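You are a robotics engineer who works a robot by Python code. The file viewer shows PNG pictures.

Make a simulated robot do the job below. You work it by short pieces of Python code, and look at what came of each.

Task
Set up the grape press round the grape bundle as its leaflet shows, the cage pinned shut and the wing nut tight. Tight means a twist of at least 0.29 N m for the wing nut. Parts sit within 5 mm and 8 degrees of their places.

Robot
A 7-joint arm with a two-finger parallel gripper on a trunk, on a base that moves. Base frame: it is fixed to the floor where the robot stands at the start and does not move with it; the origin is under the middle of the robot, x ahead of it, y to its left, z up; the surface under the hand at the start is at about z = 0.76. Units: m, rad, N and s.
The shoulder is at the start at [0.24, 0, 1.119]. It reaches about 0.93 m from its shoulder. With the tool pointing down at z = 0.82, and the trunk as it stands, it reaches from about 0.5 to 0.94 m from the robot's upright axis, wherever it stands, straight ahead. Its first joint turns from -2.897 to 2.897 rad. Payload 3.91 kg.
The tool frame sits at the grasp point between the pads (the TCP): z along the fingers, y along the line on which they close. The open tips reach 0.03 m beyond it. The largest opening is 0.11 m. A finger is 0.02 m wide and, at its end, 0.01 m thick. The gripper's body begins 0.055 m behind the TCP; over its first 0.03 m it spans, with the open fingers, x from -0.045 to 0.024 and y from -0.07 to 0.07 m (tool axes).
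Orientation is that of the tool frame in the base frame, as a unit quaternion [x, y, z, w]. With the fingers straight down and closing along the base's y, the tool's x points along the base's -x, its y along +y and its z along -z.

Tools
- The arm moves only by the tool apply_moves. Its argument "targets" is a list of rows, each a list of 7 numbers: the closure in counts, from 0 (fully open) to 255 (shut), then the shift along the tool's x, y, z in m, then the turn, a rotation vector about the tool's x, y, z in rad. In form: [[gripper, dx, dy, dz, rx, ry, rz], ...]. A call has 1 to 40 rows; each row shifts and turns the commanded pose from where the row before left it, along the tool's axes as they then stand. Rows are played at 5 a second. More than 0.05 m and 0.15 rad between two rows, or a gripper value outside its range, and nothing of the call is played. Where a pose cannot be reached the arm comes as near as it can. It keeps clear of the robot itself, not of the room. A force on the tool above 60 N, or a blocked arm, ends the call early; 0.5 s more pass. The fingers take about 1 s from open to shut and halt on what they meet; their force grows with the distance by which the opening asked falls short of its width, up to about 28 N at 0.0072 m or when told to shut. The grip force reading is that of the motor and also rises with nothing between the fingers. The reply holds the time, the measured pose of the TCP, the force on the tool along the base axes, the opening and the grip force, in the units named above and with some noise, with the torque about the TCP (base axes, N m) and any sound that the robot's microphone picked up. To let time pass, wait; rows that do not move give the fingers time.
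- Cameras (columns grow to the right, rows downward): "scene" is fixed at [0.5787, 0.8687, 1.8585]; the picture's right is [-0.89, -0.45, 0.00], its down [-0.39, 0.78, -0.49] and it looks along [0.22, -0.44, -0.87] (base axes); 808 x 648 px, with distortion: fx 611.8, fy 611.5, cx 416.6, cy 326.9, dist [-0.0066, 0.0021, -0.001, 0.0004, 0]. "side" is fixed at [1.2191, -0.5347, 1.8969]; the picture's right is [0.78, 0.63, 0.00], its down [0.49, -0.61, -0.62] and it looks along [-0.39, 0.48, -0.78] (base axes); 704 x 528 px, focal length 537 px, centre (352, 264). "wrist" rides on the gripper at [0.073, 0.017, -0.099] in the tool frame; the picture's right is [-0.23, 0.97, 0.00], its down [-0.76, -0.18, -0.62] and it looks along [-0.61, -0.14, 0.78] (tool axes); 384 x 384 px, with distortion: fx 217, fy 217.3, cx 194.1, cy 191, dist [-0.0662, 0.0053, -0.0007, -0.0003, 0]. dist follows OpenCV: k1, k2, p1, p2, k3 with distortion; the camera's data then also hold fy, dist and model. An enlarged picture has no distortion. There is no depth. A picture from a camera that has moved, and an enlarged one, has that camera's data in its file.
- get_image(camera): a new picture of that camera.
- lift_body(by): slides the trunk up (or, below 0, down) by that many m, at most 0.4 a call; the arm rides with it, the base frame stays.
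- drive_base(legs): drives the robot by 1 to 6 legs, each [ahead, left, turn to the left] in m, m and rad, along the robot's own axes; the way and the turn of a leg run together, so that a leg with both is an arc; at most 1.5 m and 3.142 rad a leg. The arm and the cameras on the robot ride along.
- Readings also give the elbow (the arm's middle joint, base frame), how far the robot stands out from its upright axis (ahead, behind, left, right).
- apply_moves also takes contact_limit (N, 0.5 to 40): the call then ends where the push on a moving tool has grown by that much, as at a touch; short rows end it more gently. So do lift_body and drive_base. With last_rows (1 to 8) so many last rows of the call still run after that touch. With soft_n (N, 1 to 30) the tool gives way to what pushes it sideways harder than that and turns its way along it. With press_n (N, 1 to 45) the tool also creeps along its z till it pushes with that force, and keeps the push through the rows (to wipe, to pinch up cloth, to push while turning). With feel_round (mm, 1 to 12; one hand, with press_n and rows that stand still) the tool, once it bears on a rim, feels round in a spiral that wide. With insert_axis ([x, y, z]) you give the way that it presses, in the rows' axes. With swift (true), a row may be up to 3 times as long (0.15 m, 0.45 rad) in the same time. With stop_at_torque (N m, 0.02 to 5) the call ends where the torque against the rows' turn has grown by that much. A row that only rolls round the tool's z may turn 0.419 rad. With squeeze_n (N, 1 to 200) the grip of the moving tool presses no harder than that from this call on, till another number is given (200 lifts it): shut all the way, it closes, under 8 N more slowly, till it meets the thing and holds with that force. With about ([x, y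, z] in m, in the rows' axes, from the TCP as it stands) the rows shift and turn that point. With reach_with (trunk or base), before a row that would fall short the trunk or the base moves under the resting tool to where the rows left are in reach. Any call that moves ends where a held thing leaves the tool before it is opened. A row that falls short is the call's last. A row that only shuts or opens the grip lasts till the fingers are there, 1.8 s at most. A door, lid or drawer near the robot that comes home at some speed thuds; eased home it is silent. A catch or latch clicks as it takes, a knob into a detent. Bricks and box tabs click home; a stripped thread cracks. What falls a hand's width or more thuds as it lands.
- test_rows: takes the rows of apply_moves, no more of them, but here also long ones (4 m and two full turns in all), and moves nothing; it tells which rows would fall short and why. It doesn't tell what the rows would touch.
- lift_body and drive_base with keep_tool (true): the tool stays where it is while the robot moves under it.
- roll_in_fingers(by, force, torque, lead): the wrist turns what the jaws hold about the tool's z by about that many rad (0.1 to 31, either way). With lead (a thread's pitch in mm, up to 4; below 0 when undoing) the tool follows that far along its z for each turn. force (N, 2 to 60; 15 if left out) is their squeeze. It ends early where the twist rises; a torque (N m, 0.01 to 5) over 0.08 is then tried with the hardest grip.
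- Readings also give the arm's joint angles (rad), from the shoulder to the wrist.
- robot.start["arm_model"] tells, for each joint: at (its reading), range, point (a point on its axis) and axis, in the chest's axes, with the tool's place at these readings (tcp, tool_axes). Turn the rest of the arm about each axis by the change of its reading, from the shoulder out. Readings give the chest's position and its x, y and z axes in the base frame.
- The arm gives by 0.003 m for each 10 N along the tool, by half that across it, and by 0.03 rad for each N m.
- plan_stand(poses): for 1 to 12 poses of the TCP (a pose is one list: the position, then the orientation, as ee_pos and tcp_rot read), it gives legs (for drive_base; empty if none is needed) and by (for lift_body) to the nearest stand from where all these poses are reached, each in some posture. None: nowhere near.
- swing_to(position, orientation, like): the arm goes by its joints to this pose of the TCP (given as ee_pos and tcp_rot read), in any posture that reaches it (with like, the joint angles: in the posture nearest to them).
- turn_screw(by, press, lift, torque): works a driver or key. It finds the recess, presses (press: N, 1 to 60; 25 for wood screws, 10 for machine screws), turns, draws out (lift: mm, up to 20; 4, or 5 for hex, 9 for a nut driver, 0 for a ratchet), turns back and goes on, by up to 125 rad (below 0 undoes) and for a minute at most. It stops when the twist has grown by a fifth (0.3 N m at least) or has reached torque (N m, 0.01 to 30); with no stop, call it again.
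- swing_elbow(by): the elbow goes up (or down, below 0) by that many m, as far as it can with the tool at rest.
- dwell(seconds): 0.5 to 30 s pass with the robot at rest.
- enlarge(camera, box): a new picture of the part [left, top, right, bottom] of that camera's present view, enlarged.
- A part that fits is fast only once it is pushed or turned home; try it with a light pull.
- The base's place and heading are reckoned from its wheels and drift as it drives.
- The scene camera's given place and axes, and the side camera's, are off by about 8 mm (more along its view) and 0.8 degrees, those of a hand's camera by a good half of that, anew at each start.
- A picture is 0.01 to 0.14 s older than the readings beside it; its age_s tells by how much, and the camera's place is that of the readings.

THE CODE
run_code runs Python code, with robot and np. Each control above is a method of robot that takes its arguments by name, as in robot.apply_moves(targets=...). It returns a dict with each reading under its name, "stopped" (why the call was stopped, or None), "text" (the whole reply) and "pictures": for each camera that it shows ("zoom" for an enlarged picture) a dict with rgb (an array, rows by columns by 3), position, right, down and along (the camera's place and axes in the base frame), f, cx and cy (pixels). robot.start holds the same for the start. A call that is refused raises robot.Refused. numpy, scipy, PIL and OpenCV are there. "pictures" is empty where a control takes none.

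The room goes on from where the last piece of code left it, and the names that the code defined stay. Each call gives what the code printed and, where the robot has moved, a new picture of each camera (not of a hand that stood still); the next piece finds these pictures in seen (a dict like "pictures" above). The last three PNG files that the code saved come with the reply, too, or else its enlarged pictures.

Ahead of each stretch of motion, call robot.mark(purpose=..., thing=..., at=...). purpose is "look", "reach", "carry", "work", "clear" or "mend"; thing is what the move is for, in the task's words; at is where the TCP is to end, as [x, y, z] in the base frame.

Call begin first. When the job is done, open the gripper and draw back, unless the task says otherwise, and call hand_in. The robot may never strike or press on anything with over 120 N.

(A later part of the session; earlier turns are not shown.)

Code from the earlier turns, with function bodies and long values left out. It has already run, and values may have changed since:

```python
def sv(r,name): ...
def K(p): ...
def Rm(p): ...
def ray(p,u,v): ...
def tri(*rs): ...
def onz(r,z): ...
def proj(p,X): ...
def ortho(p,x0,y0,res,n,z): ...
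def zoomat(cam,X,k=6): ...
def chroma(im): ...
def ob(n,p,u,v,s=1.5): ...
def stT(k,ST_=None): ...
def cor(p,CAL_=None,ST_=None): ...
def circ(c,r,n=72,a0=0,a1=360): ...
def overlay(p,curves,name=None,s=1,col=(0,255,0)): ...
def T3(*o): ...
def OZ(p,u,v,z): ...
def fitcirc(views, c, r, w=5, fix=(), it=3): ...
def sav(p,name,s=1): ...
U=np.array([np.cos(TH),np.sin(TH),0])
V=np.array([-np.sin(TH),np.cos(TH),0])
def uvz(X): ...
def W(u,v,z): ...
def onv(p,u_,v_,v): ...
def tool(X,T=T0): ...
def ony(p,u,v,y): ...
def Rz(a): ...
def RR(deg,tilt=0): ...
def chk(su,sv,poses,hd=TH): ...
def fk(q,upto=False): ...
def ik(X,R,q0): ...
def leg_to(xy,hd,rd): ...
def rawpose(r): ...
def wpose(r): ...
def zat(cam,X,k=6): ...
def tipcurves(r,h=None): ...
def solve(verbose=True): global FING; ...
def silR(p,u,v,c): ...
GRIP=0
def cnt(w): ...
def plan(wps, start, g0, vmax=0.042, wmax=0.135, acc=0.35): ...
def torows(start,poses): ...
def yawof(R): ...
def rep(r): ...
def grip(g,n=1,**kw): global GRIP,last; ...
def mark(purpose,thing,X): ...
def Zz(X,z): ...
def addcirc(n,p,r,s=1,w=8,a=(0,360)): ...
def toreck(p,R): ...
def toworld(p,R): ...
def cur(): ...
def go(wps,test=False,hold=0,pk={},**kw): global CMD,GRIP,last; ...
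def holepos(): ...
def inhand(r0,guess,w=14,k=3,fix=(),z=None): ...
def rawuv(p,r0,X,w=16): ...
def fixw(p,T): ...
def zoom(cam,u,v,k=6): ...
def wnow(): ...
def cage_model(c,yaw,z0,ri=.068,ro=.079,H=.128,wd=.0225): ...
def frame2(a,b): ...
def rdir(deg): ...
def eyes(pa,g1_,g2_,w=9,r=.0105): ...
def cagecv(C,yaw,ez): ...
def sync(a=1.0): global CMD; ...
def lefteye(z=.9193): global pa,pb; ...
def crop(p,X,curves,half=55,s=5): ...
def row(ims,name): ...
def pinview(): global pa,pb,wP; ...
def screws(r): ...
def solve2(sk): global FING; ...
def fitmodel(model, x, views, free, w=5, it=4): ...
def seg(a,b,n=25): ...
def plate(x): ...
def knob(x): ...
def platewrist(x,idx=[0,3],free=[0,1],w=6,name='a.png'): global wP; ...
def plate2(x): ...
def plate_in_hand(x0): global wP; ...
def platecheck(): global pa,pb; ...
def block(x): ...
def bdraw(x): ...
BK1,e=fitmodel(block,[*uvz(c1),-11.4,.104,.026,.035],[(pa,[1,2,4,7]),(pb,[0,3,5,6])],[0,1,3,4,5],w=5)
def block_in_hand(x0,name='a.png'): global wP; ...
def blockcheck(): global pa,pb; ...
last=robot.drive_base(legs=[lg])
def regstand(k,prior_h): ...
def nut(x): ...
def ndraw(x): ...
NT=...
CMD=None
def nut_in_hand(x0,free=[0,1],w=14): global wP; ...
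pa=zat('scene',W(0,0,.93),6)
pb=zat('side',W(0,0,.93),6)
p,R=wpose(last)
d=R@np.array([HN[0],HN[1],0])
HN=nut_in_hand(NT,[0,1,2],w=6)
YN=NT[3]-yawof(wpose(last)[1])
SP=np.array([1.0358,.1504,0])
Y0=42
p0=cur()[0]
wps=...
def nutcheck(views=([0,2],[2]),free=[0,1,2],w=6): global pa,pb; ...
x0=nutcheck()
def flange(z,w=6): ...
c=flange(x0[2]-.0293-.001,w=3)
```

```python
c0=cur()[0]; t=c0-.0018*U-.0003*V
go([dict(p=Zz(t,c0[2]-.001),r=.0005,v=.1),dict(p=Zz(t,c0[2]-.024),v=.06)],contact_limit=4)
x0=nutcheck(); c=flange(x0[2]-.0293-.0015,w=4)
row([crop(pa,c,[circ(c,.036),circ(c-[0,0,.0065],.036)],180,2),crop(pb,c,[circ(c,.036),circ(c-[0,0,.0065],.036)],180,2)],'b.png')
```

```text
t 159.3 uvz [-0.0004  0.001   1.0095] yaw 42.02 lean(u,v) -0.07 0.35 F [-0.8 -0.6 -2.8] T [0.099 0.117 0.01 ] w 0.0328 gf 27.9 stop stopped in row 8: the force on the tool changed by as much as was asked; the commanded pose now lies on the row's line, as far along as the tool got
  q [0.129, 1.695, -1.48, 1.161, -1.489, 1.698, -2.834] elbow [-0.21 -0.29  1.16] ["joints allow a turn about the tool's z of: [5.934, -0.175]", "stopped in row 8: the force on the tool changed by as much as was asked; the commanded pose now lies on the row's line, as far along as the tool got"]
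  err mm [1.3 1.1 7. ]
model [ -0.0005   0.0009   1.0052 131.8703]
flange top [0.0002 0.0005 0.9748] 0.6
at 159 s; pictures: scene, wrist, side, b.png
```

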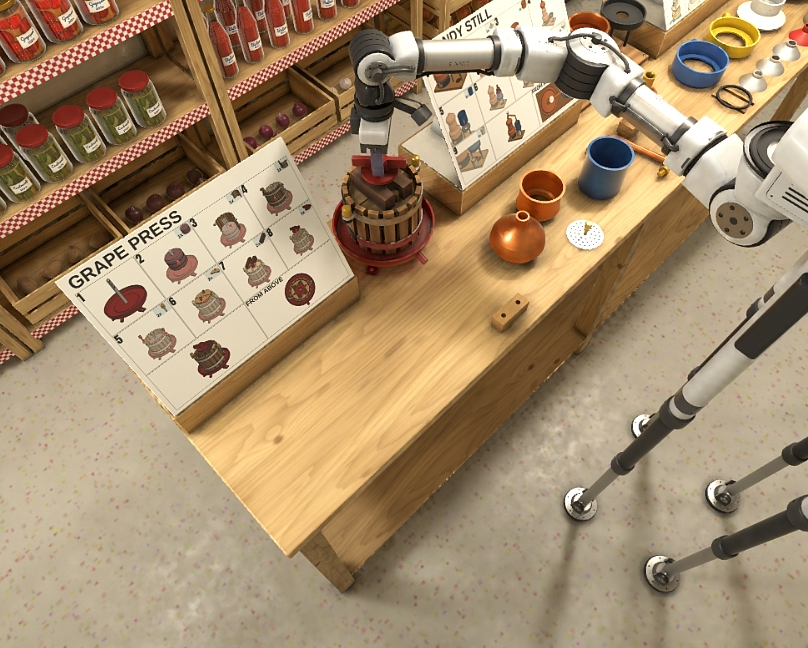

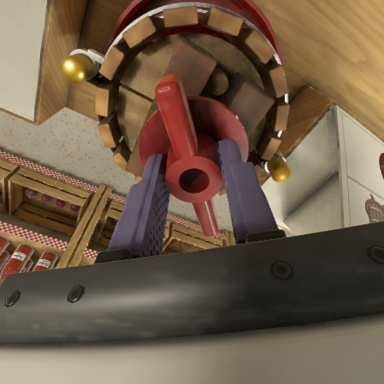

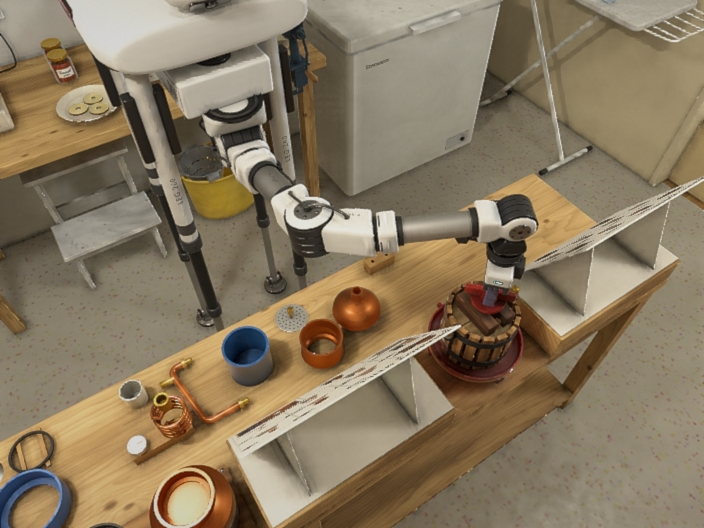

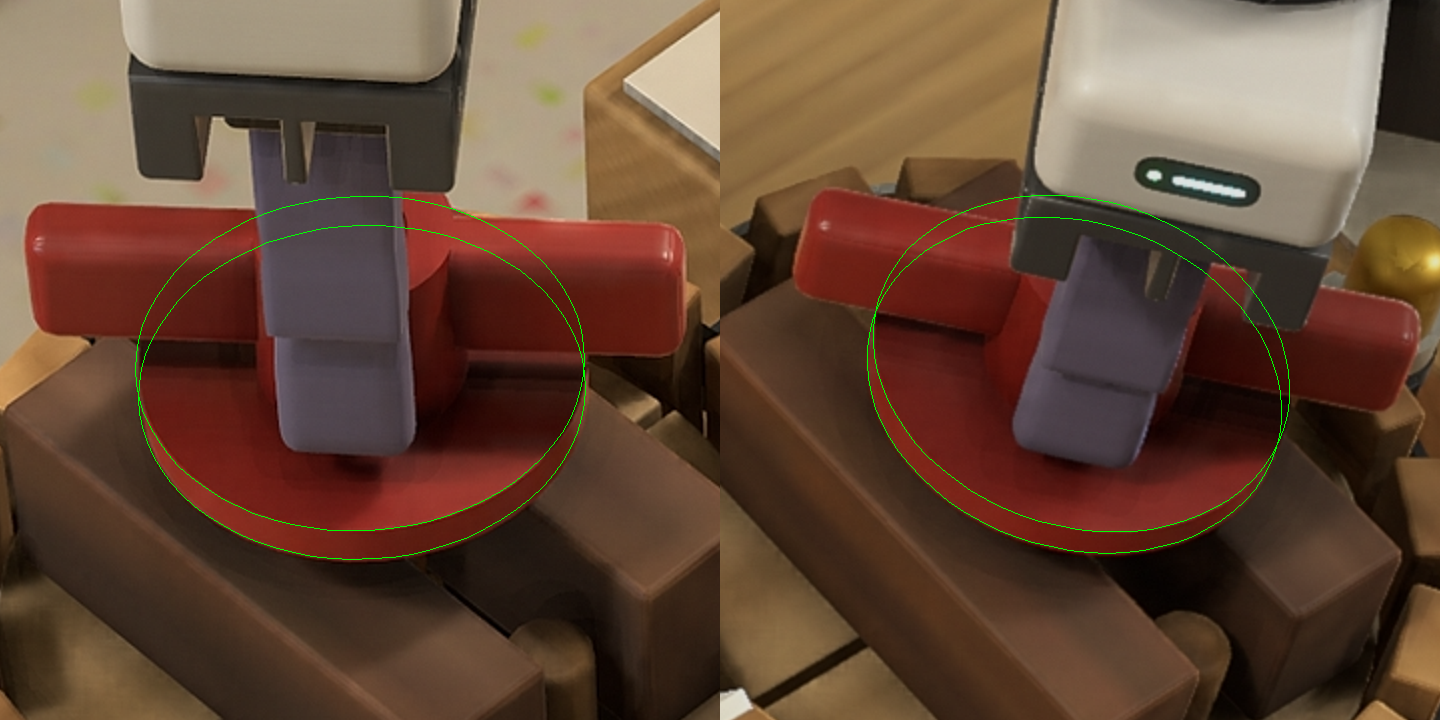

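```python
def turn(deg,step=.3,g=255,**kw):
    global last,CMD,GRIP
    a=np.radians(deg); n=int(np.ceil(abs(a)/step))+1; w=np.ones(n); w[0]=w[-1]=.5; w=w/w.sum()*a
    last=robot.apply_moves(targets=[[g,0,0,0,0,0,float(x)] for x in w],**kw); CMD=None; GRIP=g; rep(last); return last
mark('work','wing nut',Zz(SP,.992))
turn(325,step=.26,press_n=3,stop_at_torque=.25)
x0=nutcheck(); c=flange(x0[2]-.0293-.0015,w=4)
row([crop(pa,c,[circ(c,.036),circ(c-[0,0,.0065],.036)],180,2),crop(pb,c,[circ(c,.036),circ(c-[0,0,.0065],.036)],180,2)],'b.png')
```

```text
t 164.3 uvz [-0.0013  0.0013  1.0072] yaw 77.08 lean(u,v) 0.15 0.17 F [ 0.5 -0.8 -0.3] T [0.023 0.123 0.04 ] w 0.0328 gf 28.0 stop None
  q [0.124, 1.857, -1.737, 1.168, -1.246, 1.531, 2.805] elbow [-0.22 -0.29  1.21] ["joints allow a turn about the tool's z of: [0.175, -5.76]"]
model [ -0.0013   0.0013   1.0029 166.9271]
flange top [0.0001 0.0002 0.971 ] 0.57
at 164 s; pictures: scene, wrist, side, b.png
```

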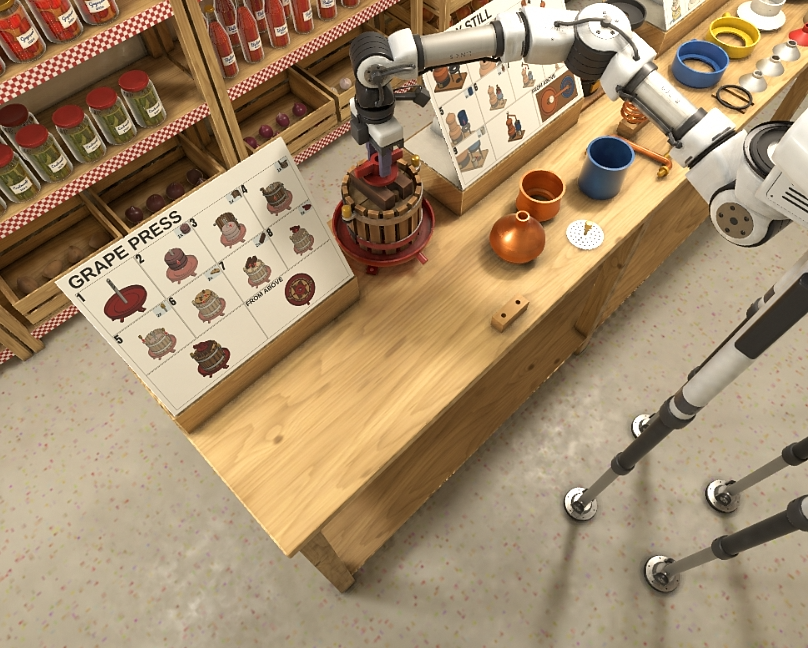

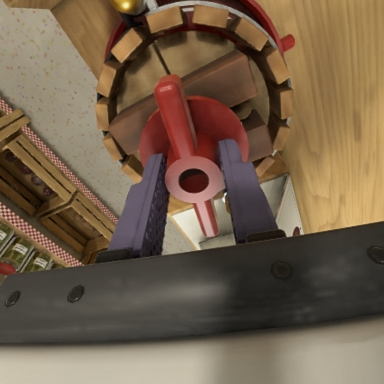

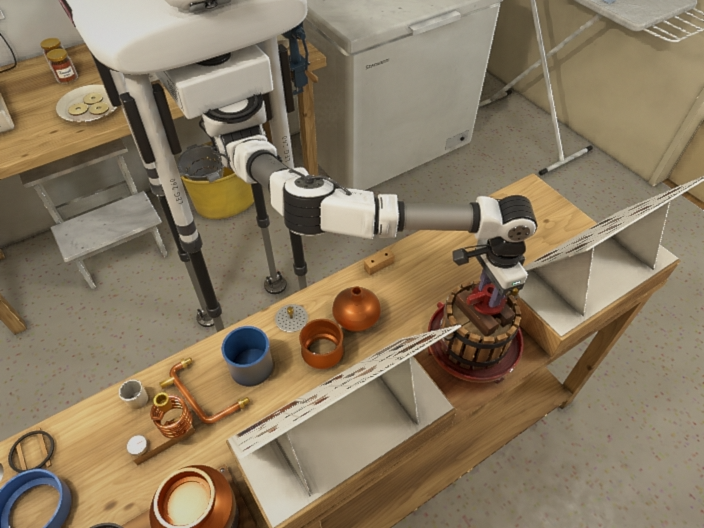

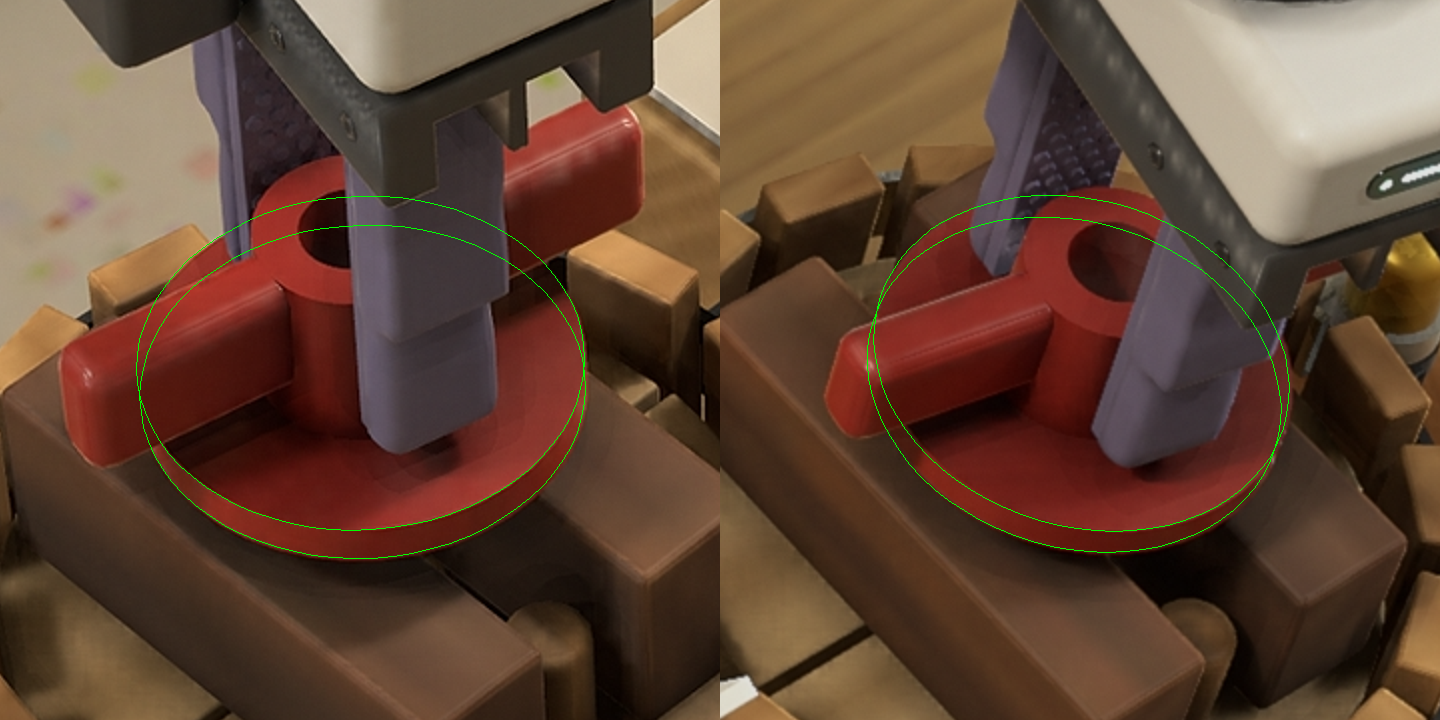

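```python
PITCH=.004
def rollrows(deg,g,step,dz=0):
    a=np.radians(deg); n=int(np.ceil(abs(a)/step))+1; w=np.ones(n); w[0]=w[-1]=.5; w=w/w.sum()
    return [[g,0,0,float(dz*x),0,0,float(a*x)] for x in w]
def regrip(back):
    global last,CMD,GRIP
    last=robot.apply_moves(targets=[[0,0,0,0,0,0,0]]+rollrows(-back,0,.39)); rep(last)
    assert not last['stopped']
    last=robot.apply_moves(targets=[[255,0,0,0,0,0,0]]); rep(last); GRIP=255; CMD=None
def stroke(deg,step=.33,lim=.2):
    global last,CMD
    last=robot.apply_moves(targets=rollrows(deg,255,step,PITCH*deg/360),stop_at_torque=lim); CMD=None; rep(last)
def look(zf):
    global pa,pb,c
    pa=zat('scene',Zz(SP,.965),6); pb=zat('side',Zz(SP,.965),6); c=flange(zf,w=4)
    row([crop(pa,c,[circ(c,.036)],220,1),crop(pb,c,[circ(c,.036)],220,1)],'b.png')
regrip(325.5)
stroke(325)
look(.9674)
```

```text
t 169.0 uvz [-0.0006  0.0002  1.0075] yaw 42.74 lean(u,v) 0.08 0.31 F [-0.1 -0.3 -1.1] T [ 0.032 -0.     0.01 ] w 0.1099 gf 0.0 stop None
  q [0.131, 1.703, -1.503, 1.162, -1.473, 1.681, -2.848] elbow [-0.22 -0.3   1.17] ["joints allow a turn about the tool's z of: [5.934, 0.0]"]
t 170.3 uvz [-0.0009  0.0006  1.0074] yaw 42.74 lean(u,v) 0.14 0.22 F [-1.1  0.7  0.3] T [ 0.035 -0.01  -0.02 ] w 0.0329 gf 28.1 stop None
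  q [0.131, 1.703, -1.503, 1.164, -1.473, 1.681, -2.848] elbow [-0.22 -0.3   1.17] ['mean force: [-0.05, 0.33, 0.19]', "joints allow a turn about the tool's z of: [5.934, 0.0]"]
t 174.5 uvz [-0.0014  0.0007  1.0038] yaw 77.49 lean(u,v) 0.22 0.42 F [-1.2  0.9  1.9] T [ 0.002 -0.199  0.06 ] w 0.0329 gf 28.2 stop None
  q [0.126, 1.859, -1.747, 1.169, -1.237, 1.52, 2.8] elbow [-0.22 -0.29  1.21] ["joints allow a turn about the tool's z of: [0.175, -5.76]"]
flange top [0.0002 0.0007 0.9674] 0.68
at 174 s; pictures: scene, wrist, side, b.png
```

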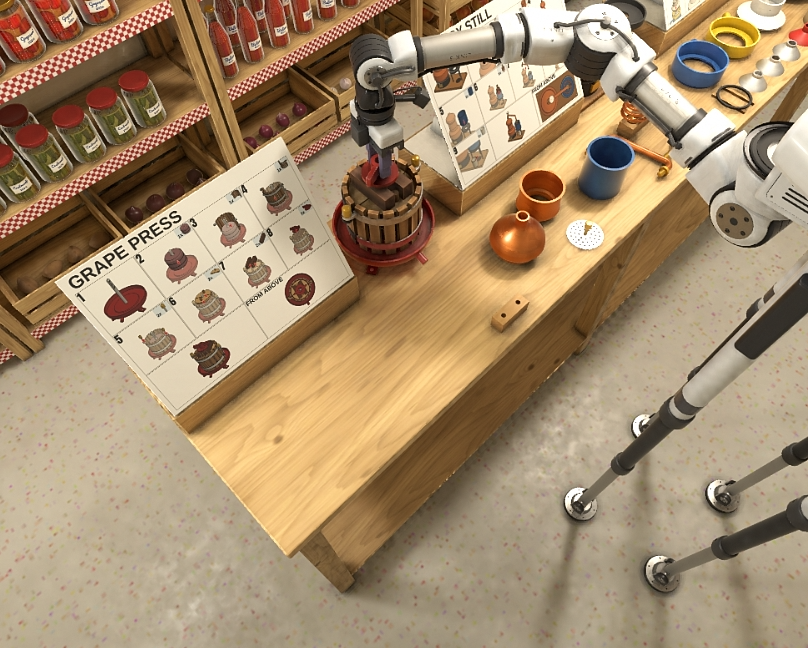

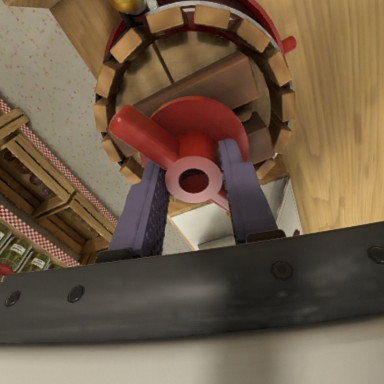

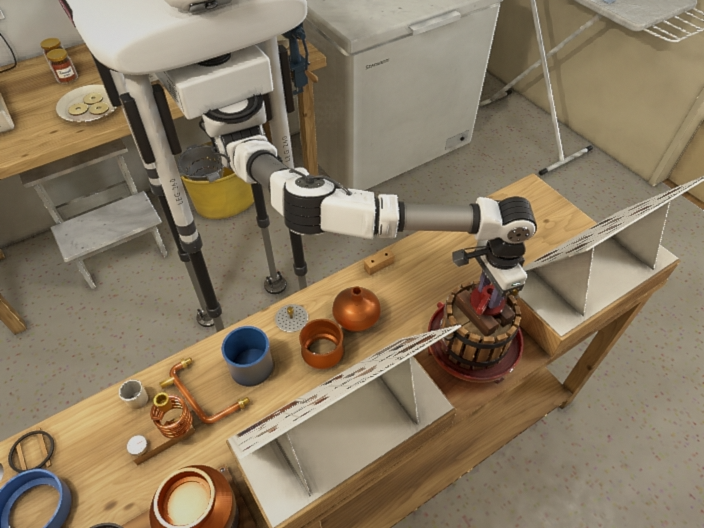

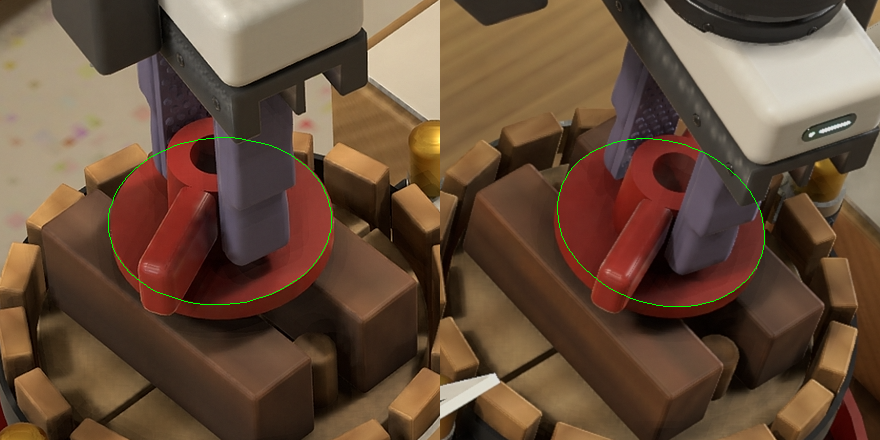

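```python
regrip(248)
stroke(249); look(.9647)
if not last['stopped']:
    regrip(326)
    stroke(326); look(.961)
```

```text
t 178.7 uvz [-0.0003  0.0005  1.002 ] yaw -34.47 lean(u,v) 0.00 0.00 F [-0.9  0.4 -0.2] T [-0.003 -0.022 -0.01 ] w 0.11 gf 0.2 stop None
  q [0.133, 1.723, -1.543, 1.166, -1.44, 1.656, -1.503] elbow [-0.22 -0.3   1.17] ["joints allow a turn about the tool's z of: [4.538, -1.396]"]
t 179.8 uvz [0.0002 0.0006 1.0018] yaw -34.21 lean(u,v) 0.15 0.21 F [3.7 3.5 1.3] T [-0.167  0.061 -0.02 ] w 0.0331 gf 27.8 stop None
  q [0.133, 1.724, -1.543, 1.166, -1.442, 1.653, -1.504] elbow [-0.22 -0.3   1.17] ['mean force: [0.82, 0.37, 0.21]', "joints allow a turn about the tool's z of: [4.538, -1.396]"]
t 183.2 uvz [-0.0004  0.0005  1.0007] yaw 76.66 lean(u,v) 0.24 0.09 F [2.  2.2 0.5] T [ 0.066 -0.168  0.06 ] w 0.033 gf 27.8 stop None
  q [0.124, 1.843, -1.74, 1.171, -1.257, 1.524, 2.817] elbow [-0.22 -0.29  1.21] ["joints allow a turn about the tool's z of: [0.175, -5.76]"]
flange top [0.0002 0.0005 0.9647] 0.51
t 188.0 uvz [-0.0011  0.0008  1.0005] yaw 42.74 lean(u,v) 0.20 0.12 F [ 0.6 -0.4 -0.1] T [-0.032 -0.031  0.01 ] w 0.1101 gf 0.0 stop None
  q [0.133, 1.696, -1.513, 1.168, -1.477, 1.67, -2.843] elbow [-0.22 -0.3   1.17] ["joints allow a turn about the tool's z of: [5.934, 0.0]"]
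t 189.3 uvz [-0.0013  0.001   1.0005] yaw 42.74 lean(u,v) 0.20 0.12 F [0.3 0.5 0.4] T [0.038 0.044 0.02 ] w 0.033 gf 27.9 stop None
  q [0.133, 1.698, -1.513, 1.169, -1.477, 1.669, -2.845] elbow [-0.22 -0.3   1.17] ['mean force: [-0.06, 0.3, -0.01]', "joints allow a turn about the tool's z of: [5.934, 0.0]"]
t 193.5 uvz [0.0001 0.0006 0.9977] yaw 76.66 lean(u,v) 0.08 0.08 F [0.3 0.3 0.5] T [-0.066 -0.022  0.06 ] w 0.033 gf 28.0 stop None
  q [0.124, 1.84, -1.731, 1.169, -1.26, 1.529, 2.819] elbow [-0.22 -0.3   1.21] ["joints allow a turn about the tool's z of: [0.175, -5.76]"]
flange top [0.0001 0.0003 0.961 ] 0.67
at 193 s; pictures: scene, wrist, side, b.png
```

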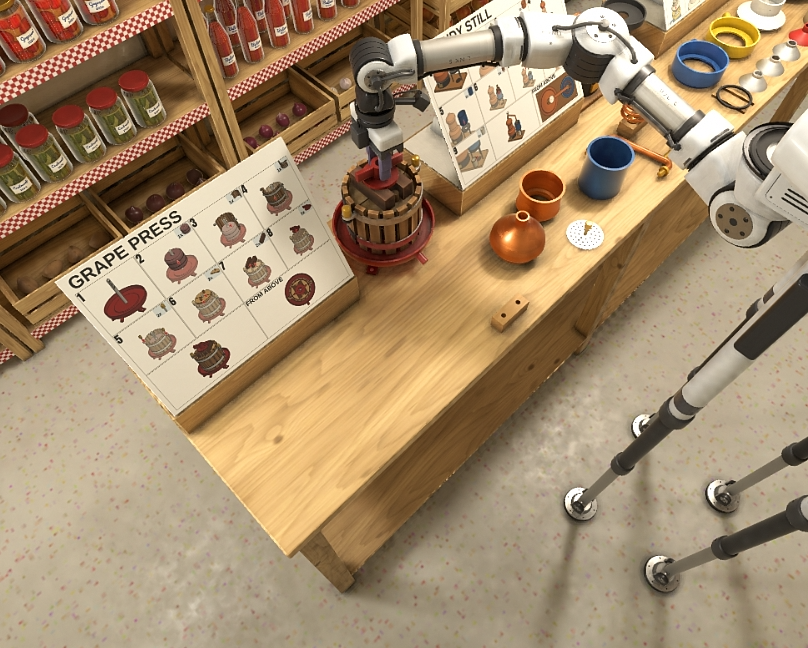

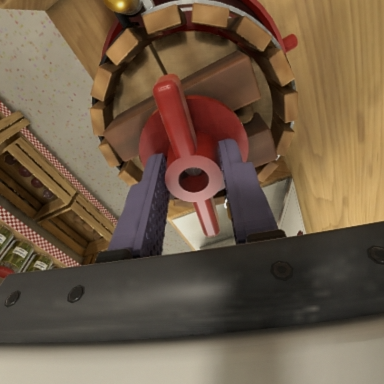

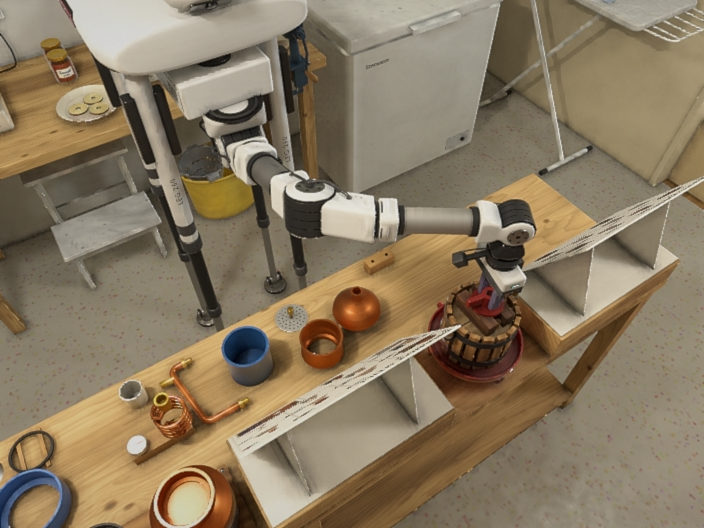

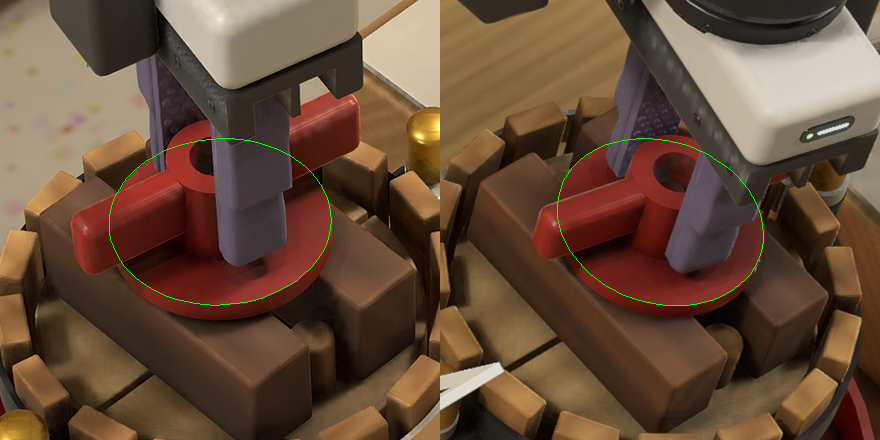

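```python
regrip(326)
stroke(200,step=.3,lim=.15)
if not last['stopped']:
    stroke(126,step=.09,lim=.15)
look(.9575)
```

```text
t 198.1 uvz [0.0006 0.0004 0.9976] yaw 42.49 lean(u,v) -0.06 0.10 F [-0.1 -1.1 -1. ] T [ 0.003 -0.009 -0.02 ] w 0.11 gf 0.2 stop None
  q [0.131, 1.696, -1.513, 1.166, -1.477, 1.672, -2.845] elbow [-0.22 -0.29  1.16] ["joints allow a turn about the tool's z of: [5.934, -0.175]"]
t 199.4 uvz [0.0002 0.0007 0.9976] yaw 42.63 lean(u,v) -0.06 0.10 F [ 0.8 -1.   0.1] T [-0.026 -0.05   0.04 ] w 0.0328 gf 27.6 stop None
  q [0.131, 1.696, -1.513, 1.166, -1.477, 1.672, -2.843] elbow [-0.21 -0.3   1.16] ['mean force: [0.29, 0.31, -0.16]', "joints allow a turn about the tool's z of: [5.934, -0.175]"]
t 202.4 uvz [-0.0008  0.0003  0.9949] yaw -157.73 lean(u,v) 0.18 0.19 F [ 1.9 -1.   3.3] T [-0.044 -0.025  0.03 ] w 0.0327 gf 27.9 stop None
  q [0.133, 1.749, -1.607, 1.173, -1.393, 1.602, 0.649] elbow [-0.22 -0.3   1.18] ["joints allow a turn about the tool's z of: [2.618, -3.665]"]
t 204.1 uvz [-0.0011  0.0002  0.9945] yaw 177.27 lean(u,v) 0.28 0.50 F [2.  1.5 0. ] T [-0.022  0.003 -0.22 ] w 0.0327 gf 28.3 stop stopped in row 7: the torque grew by the amount asked; the commanded pose is now the measured one
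  q [0.138, 1.763, -1.627, 1.182, -1.372, 1.585, 1.086] elbow [-0.22 -0.3   1.18] ["joints allow a turn about the tool's z of: [1.92, -4.014]", 'stopped in row 7: the torque grew by the amount asked; the commanded pose is now the measured one']
flange top [0.0001 0.0004 0.9586] 0.54
at 204 s; pictures: scene, wrist, side, b.png
```

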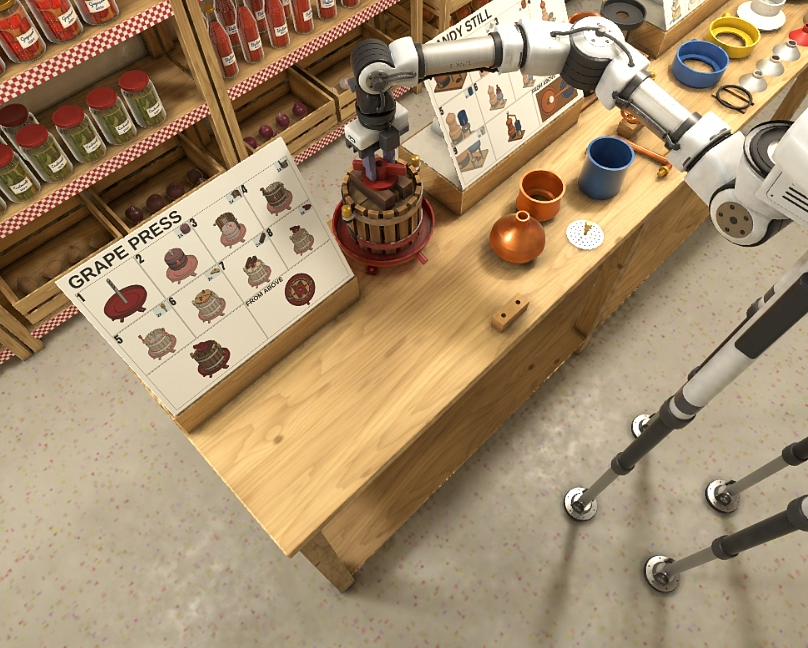

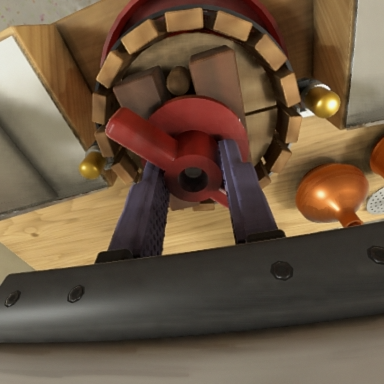

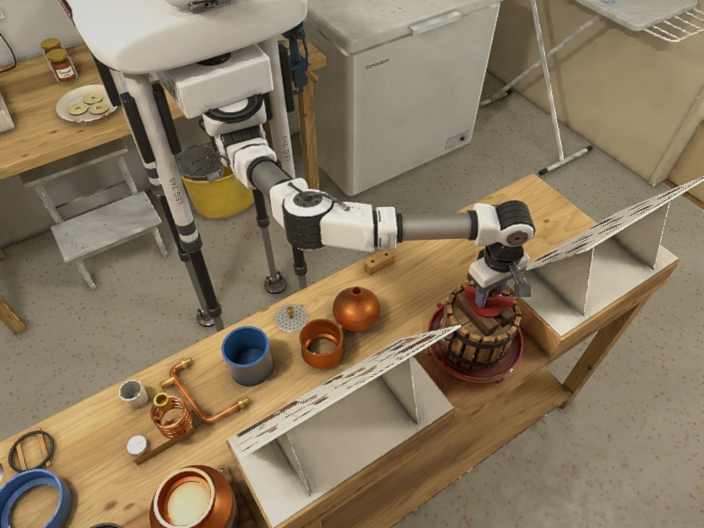

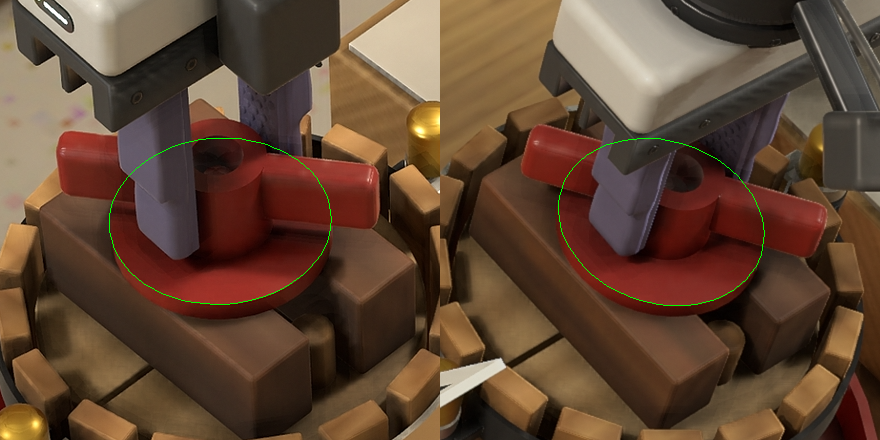

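```python
def blocks_now(x1,x2):
    global pa,pb
    pa=zat('scene',W(0,0,.94),6); pb=zat('side',W(0,0,.94),6)
    a,e1=fitmodel(block,x1,[(pa,[0,3,2]),(pb,[2])],[0,1,3],w=5); b,e2=fitmodel(block,x2,[(pa,[3]),(pb,[1,2,3,5])],[0,1,3],w=5)
    print(a[:4],e1,b[:4],e2); overlay(pa,bdraw(x1)+bdraw(x2),'a.png'); overlay(pb,bdraw(x1)+bdraw(x2),'b.png'); return a,b
X1=np.r_[.0003,.0228,.9513,.2,BK1[4:]]; X2=np.r_[-.0002,-.024,.9512,.3,BK1[4:]]
blocks_now(X1,X2); print(last['text'])
```

```text
[0.0001 0.0231 0.9513 0.2362] 0.54 [-0.0001 -0.024   0.9512  0.3991] 0.48
time_s: 204.1
ee_pos: [1.031, 0.1465, 0.9945]
tcp_rot: [0.983, -0.182, 0.003, -0.004]
wrist_force: [2.4, 0.8, 0.0]
wrist_torque: [-0.02, 0.01, -0.22]
gripper_width: 0.0327
grasp_force: 28.3
joint angles: [0.138, 1.763, -1.627, 1.182, -1.372, 1.585, 1.086]
elbow: [0.7357, -0.0669, 1.1849]
joints allow a turn about the tool's z of: [1.92, -4.014]
trunk travel left (down, up): [-0.633, 0.049]
robot x, y, heading: [0.1734, 0.134, -0.321]
stands out: [0.908, 0.34, 0.34, 0.34]
chest position: [0.3094, 0.0923, 1.119]
chest axes: [[0.9489, -0.3157, -0.0001], [0.3157, 0.9489, 0.0], [0.0001, 0.0, 1.0]]
stopped in row 7: the torque grew by the amount asked; the commanded pose is now the measured one
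at 204 s; pictures: a.png, b.png
```

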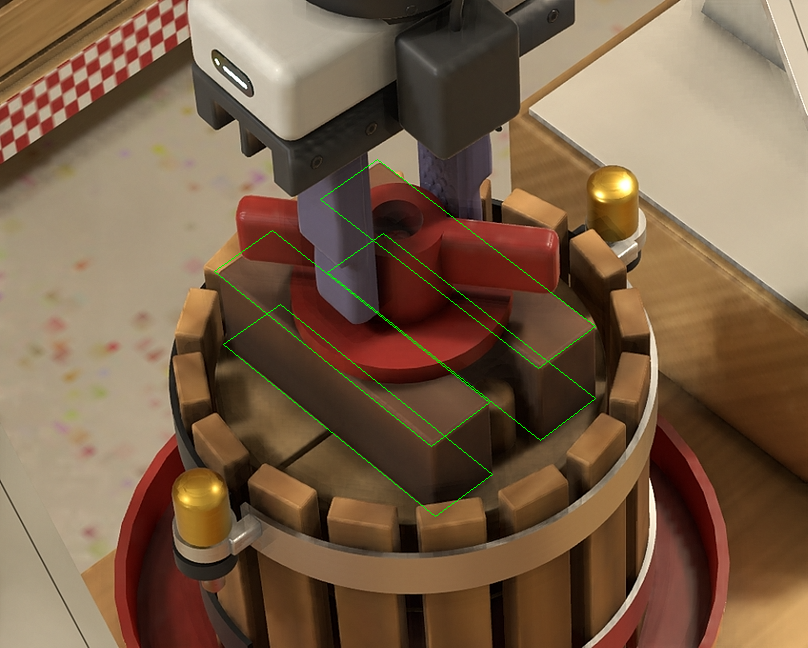

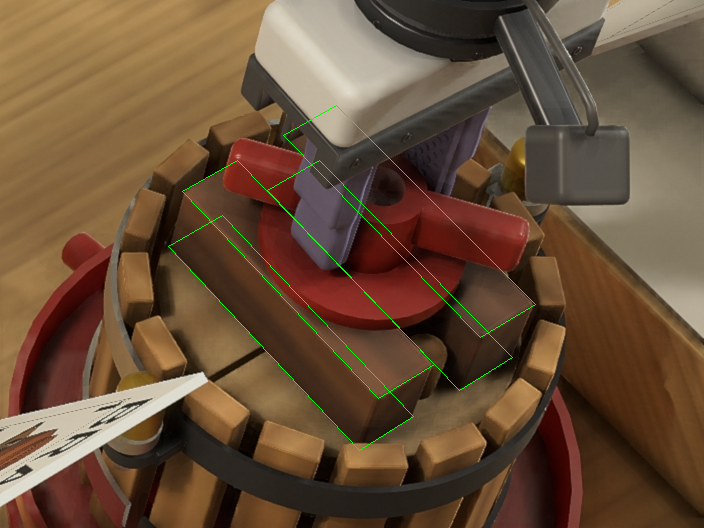

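```python
def step(a):
    global last,CMD
    last=robot.apply_moves(targets=[[255,0,0,PITCH*a/2/np.pi,0,0,a],[255,0,0,0,0,0,0]]); CMD=None
    print('step',a,'yaw %.2f'%yawof(wpose(last)[1]),'q7',last['joint angles'][6],'T',last['wrist_torque'],'F',last['wrist_force'],'w',last['gripper_width'],last['stopped'],[l for l in last['text'].split('\n') if 'sound' in l or 'heard' in l])
    return last['wrist_torque'][2]
for i in range(4):
    tq=step(.014)
    if tq>.38: break
```

```text
step 0.014 yaw 177.27 q7 1.086 T [-0.02, 0.02, 0.17] F [4.5, 0.6, 2.9] w 0.0327 None []
step 0.014 yaw 176.69 q7 1.094 T [0.07, 0.02, 0.22] F [4.5, 0.9, 2.9] w 0.0327 None []
step 0.014 yaw 176.10 q7 1.107 T [-0.02, 0.01, 0.28] F [3.9, 0.6, 1.4] w 0.0327 None []
step 0.014 yaw 175.18 q7 1.124 T [0.06, -0.04, 0.32] F [6.1, -0.5, 0.4] w 0.0327 None []
at 206 s; pictures: scene, wrist, side
```

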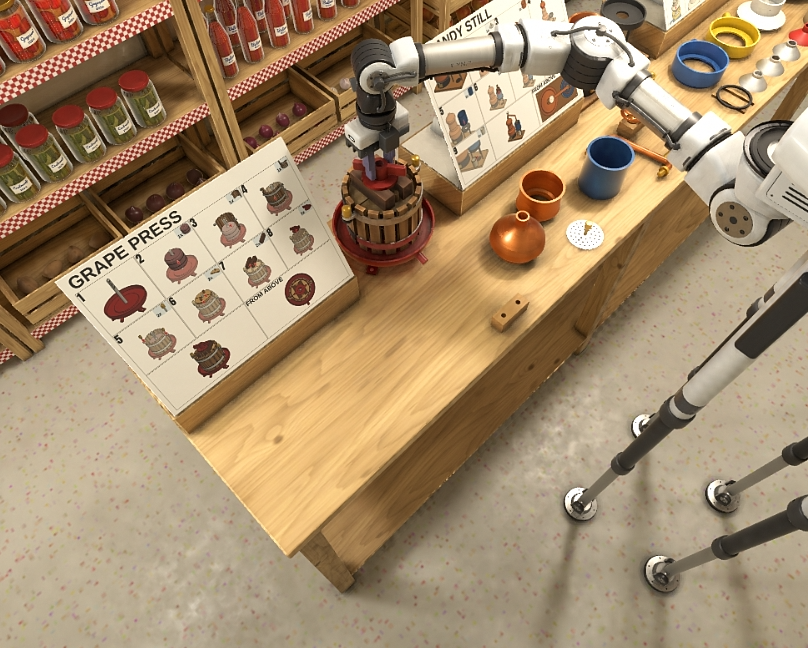

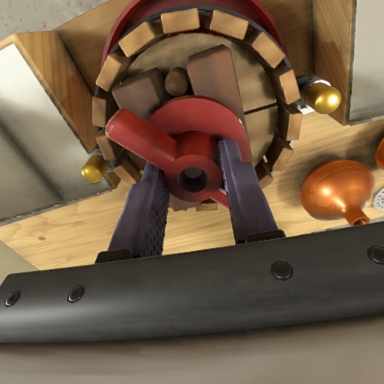

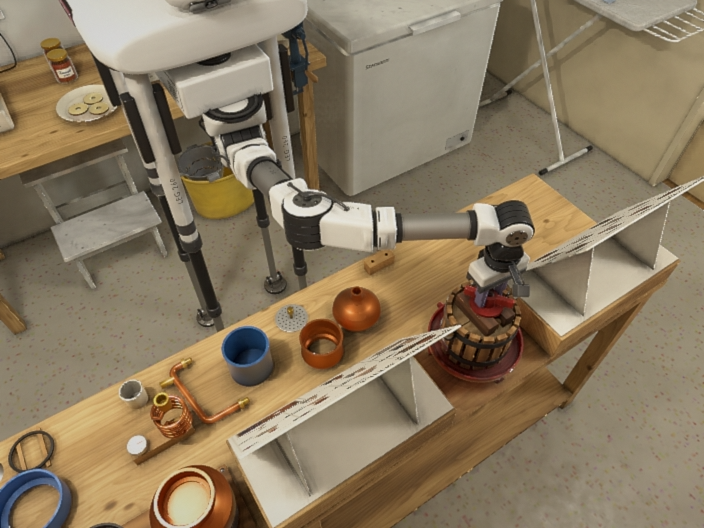

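```python
for i in range(4):
    tq=step(.014)
    if tq>.41: break
blocks_now(X1,X2); print(last['text'][-300:])
```

```text
step 0.014 yaw 174.71 q7 1.131 T [-0.1, 0.13, 0.46] F [4.2, 0.9, 0.9] w 0.0327 None []
[0.0002 0.0231 0.9513 0.0742] 0.54 [-0.0002 -0.024   0.9512  0.2764] 0.5
n about the tool's z of: [1.92, -4.014]
trunk travel left (down, up): [-0.633, 0.049]
robot x, y, heading: [0.1734, 0.134, -0.321]
stands out: [0.906, 0.34, 0.34, 0.34]
chest position: [0.3097, 0.0924, 1.1191]
chest axes: [[0.9489, -0.3156, -0.0003], [0.3156, 0.9489, -0.0002], [0.0004, 0.0001, 1.0]]
at 207 s; pictures: scene, wrist, side, a.png, b.png
```

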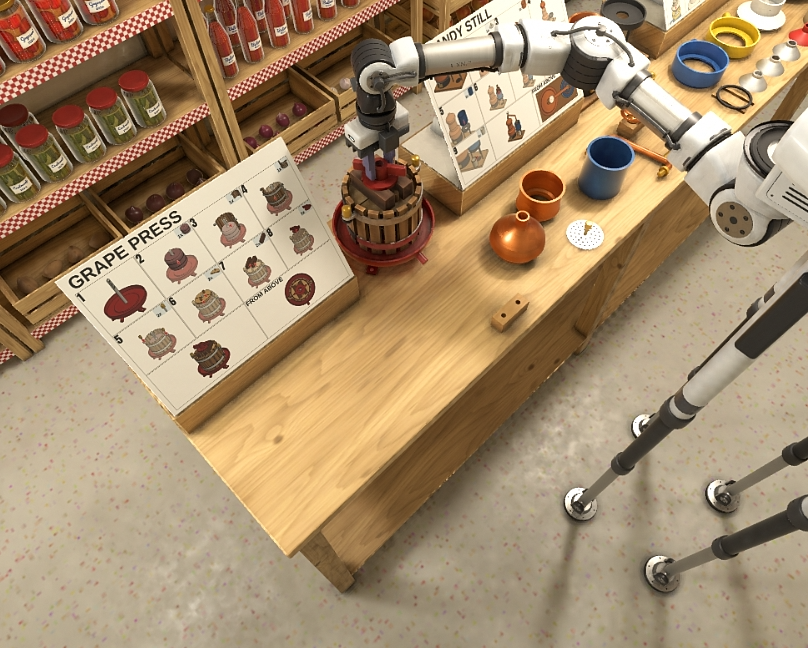

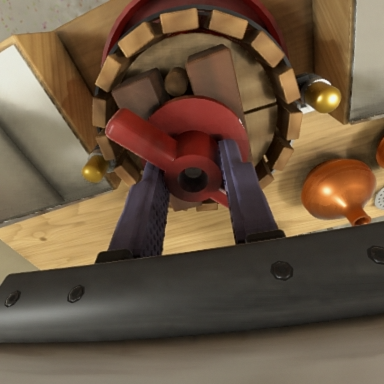

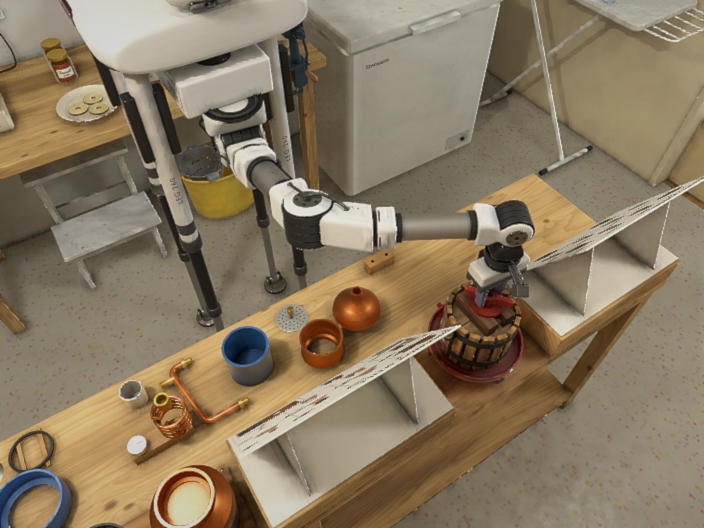

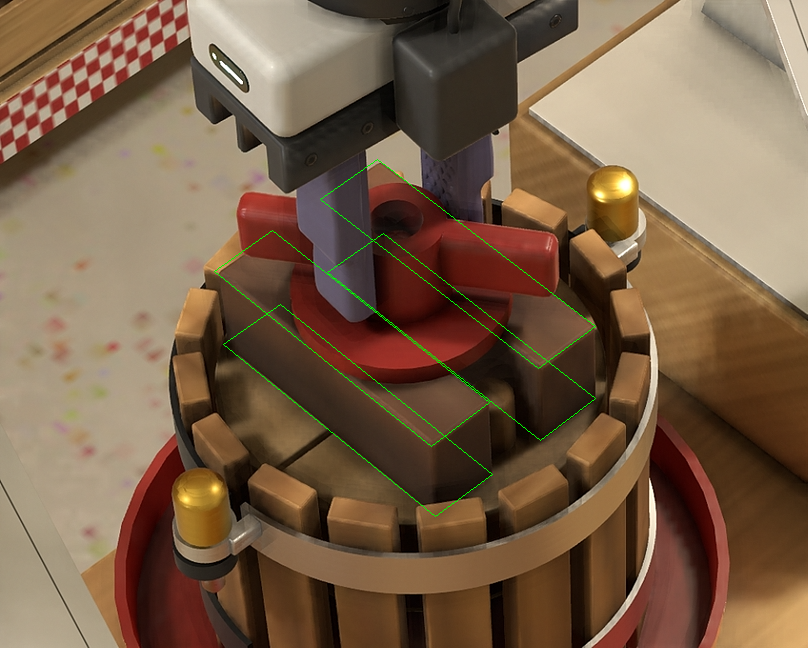

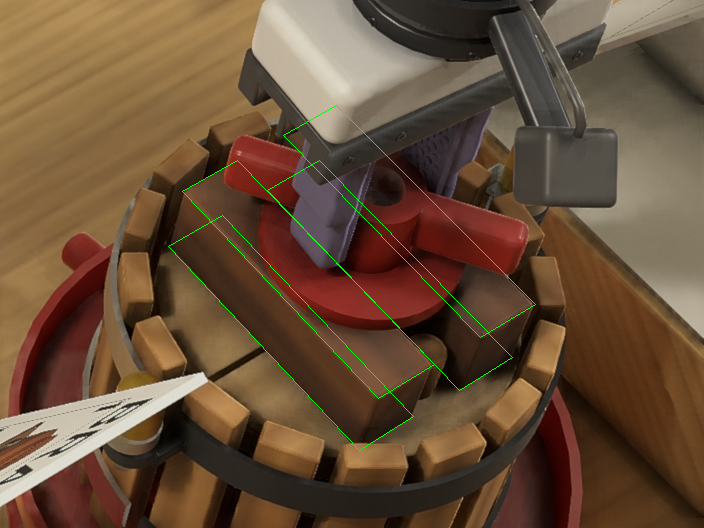

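```python
for i in range(2):
    last=robot.dwell(seconds=.5); print(last['wrist_torque'],last['wrist_force'],last['joint angles'][6])
```

```text
[-0.06, 0.11, 0.42] [3.8, 1.5, 1.1] 1.133
[-0.02, -0.01, 0.35] [4.7, 0.1, -0.1] 1.134
at 208 s; pictures: scene, wrist, side
```

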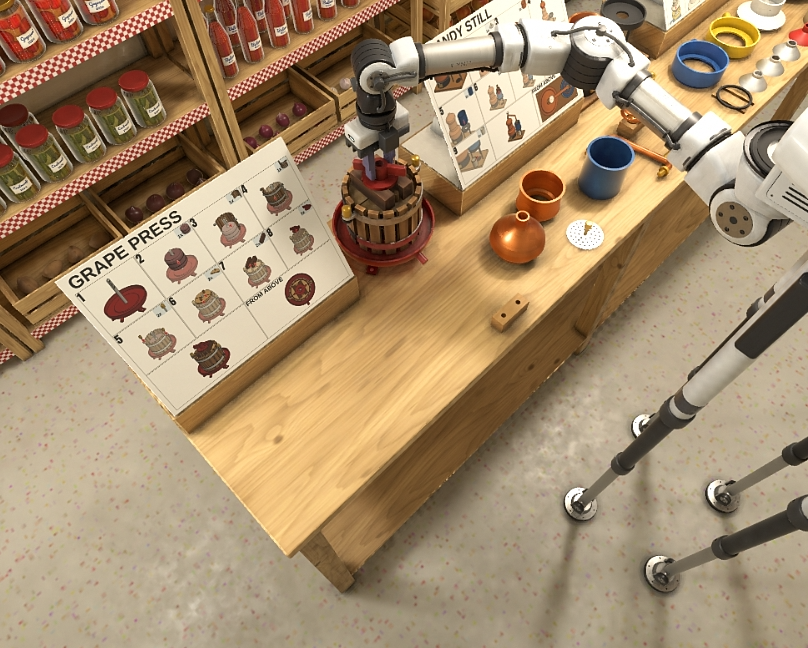

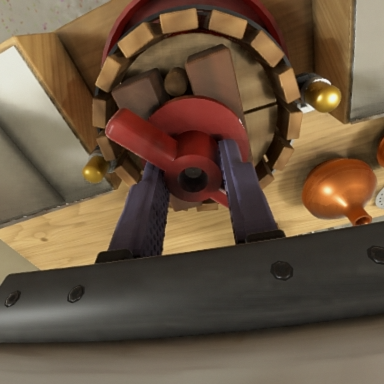

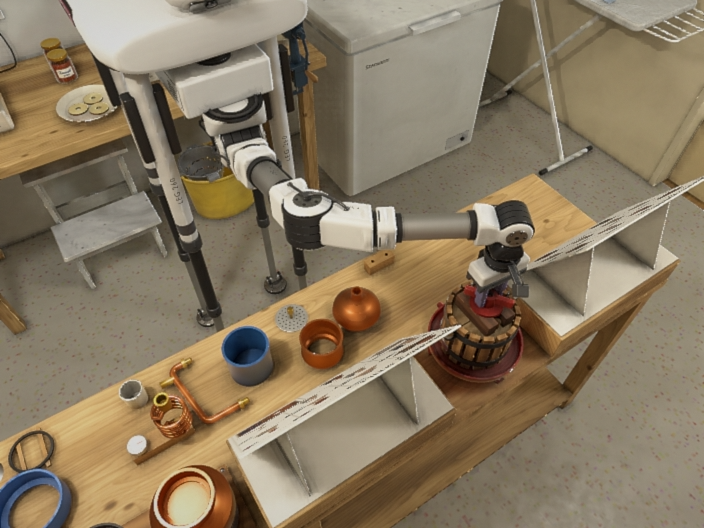

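```python
step(.024)
last=robot.dwell(seconds=.5); print(last['wrist_torque'],last['wrist_force'],last['joint angles'][6]); print(last['text'][-200:])
```

```text
step 0.024 yaw 173.43 q7 1.15 T [0.14, -0.19, 0.54] F [0.9, -1.1, 1.8] w 0.0327 None []
[0.15, -0.18, 0.47] [-0.5, -0.9, -0.7] 1.152
, y, heading: [0.1734, 0.134, -0.321]
stands out: [0.906, 0.34, 0.34, 0.34]
chest position: [0.3093, 0.0922, 1.1191]
chest axes: [[0.9489, -0.3157, 0.0], [0.3157, 0.9489, 0.0001], [0.0, -0.0001, 1.0]]
at 209 s; pictures: scene, wrist, side
```

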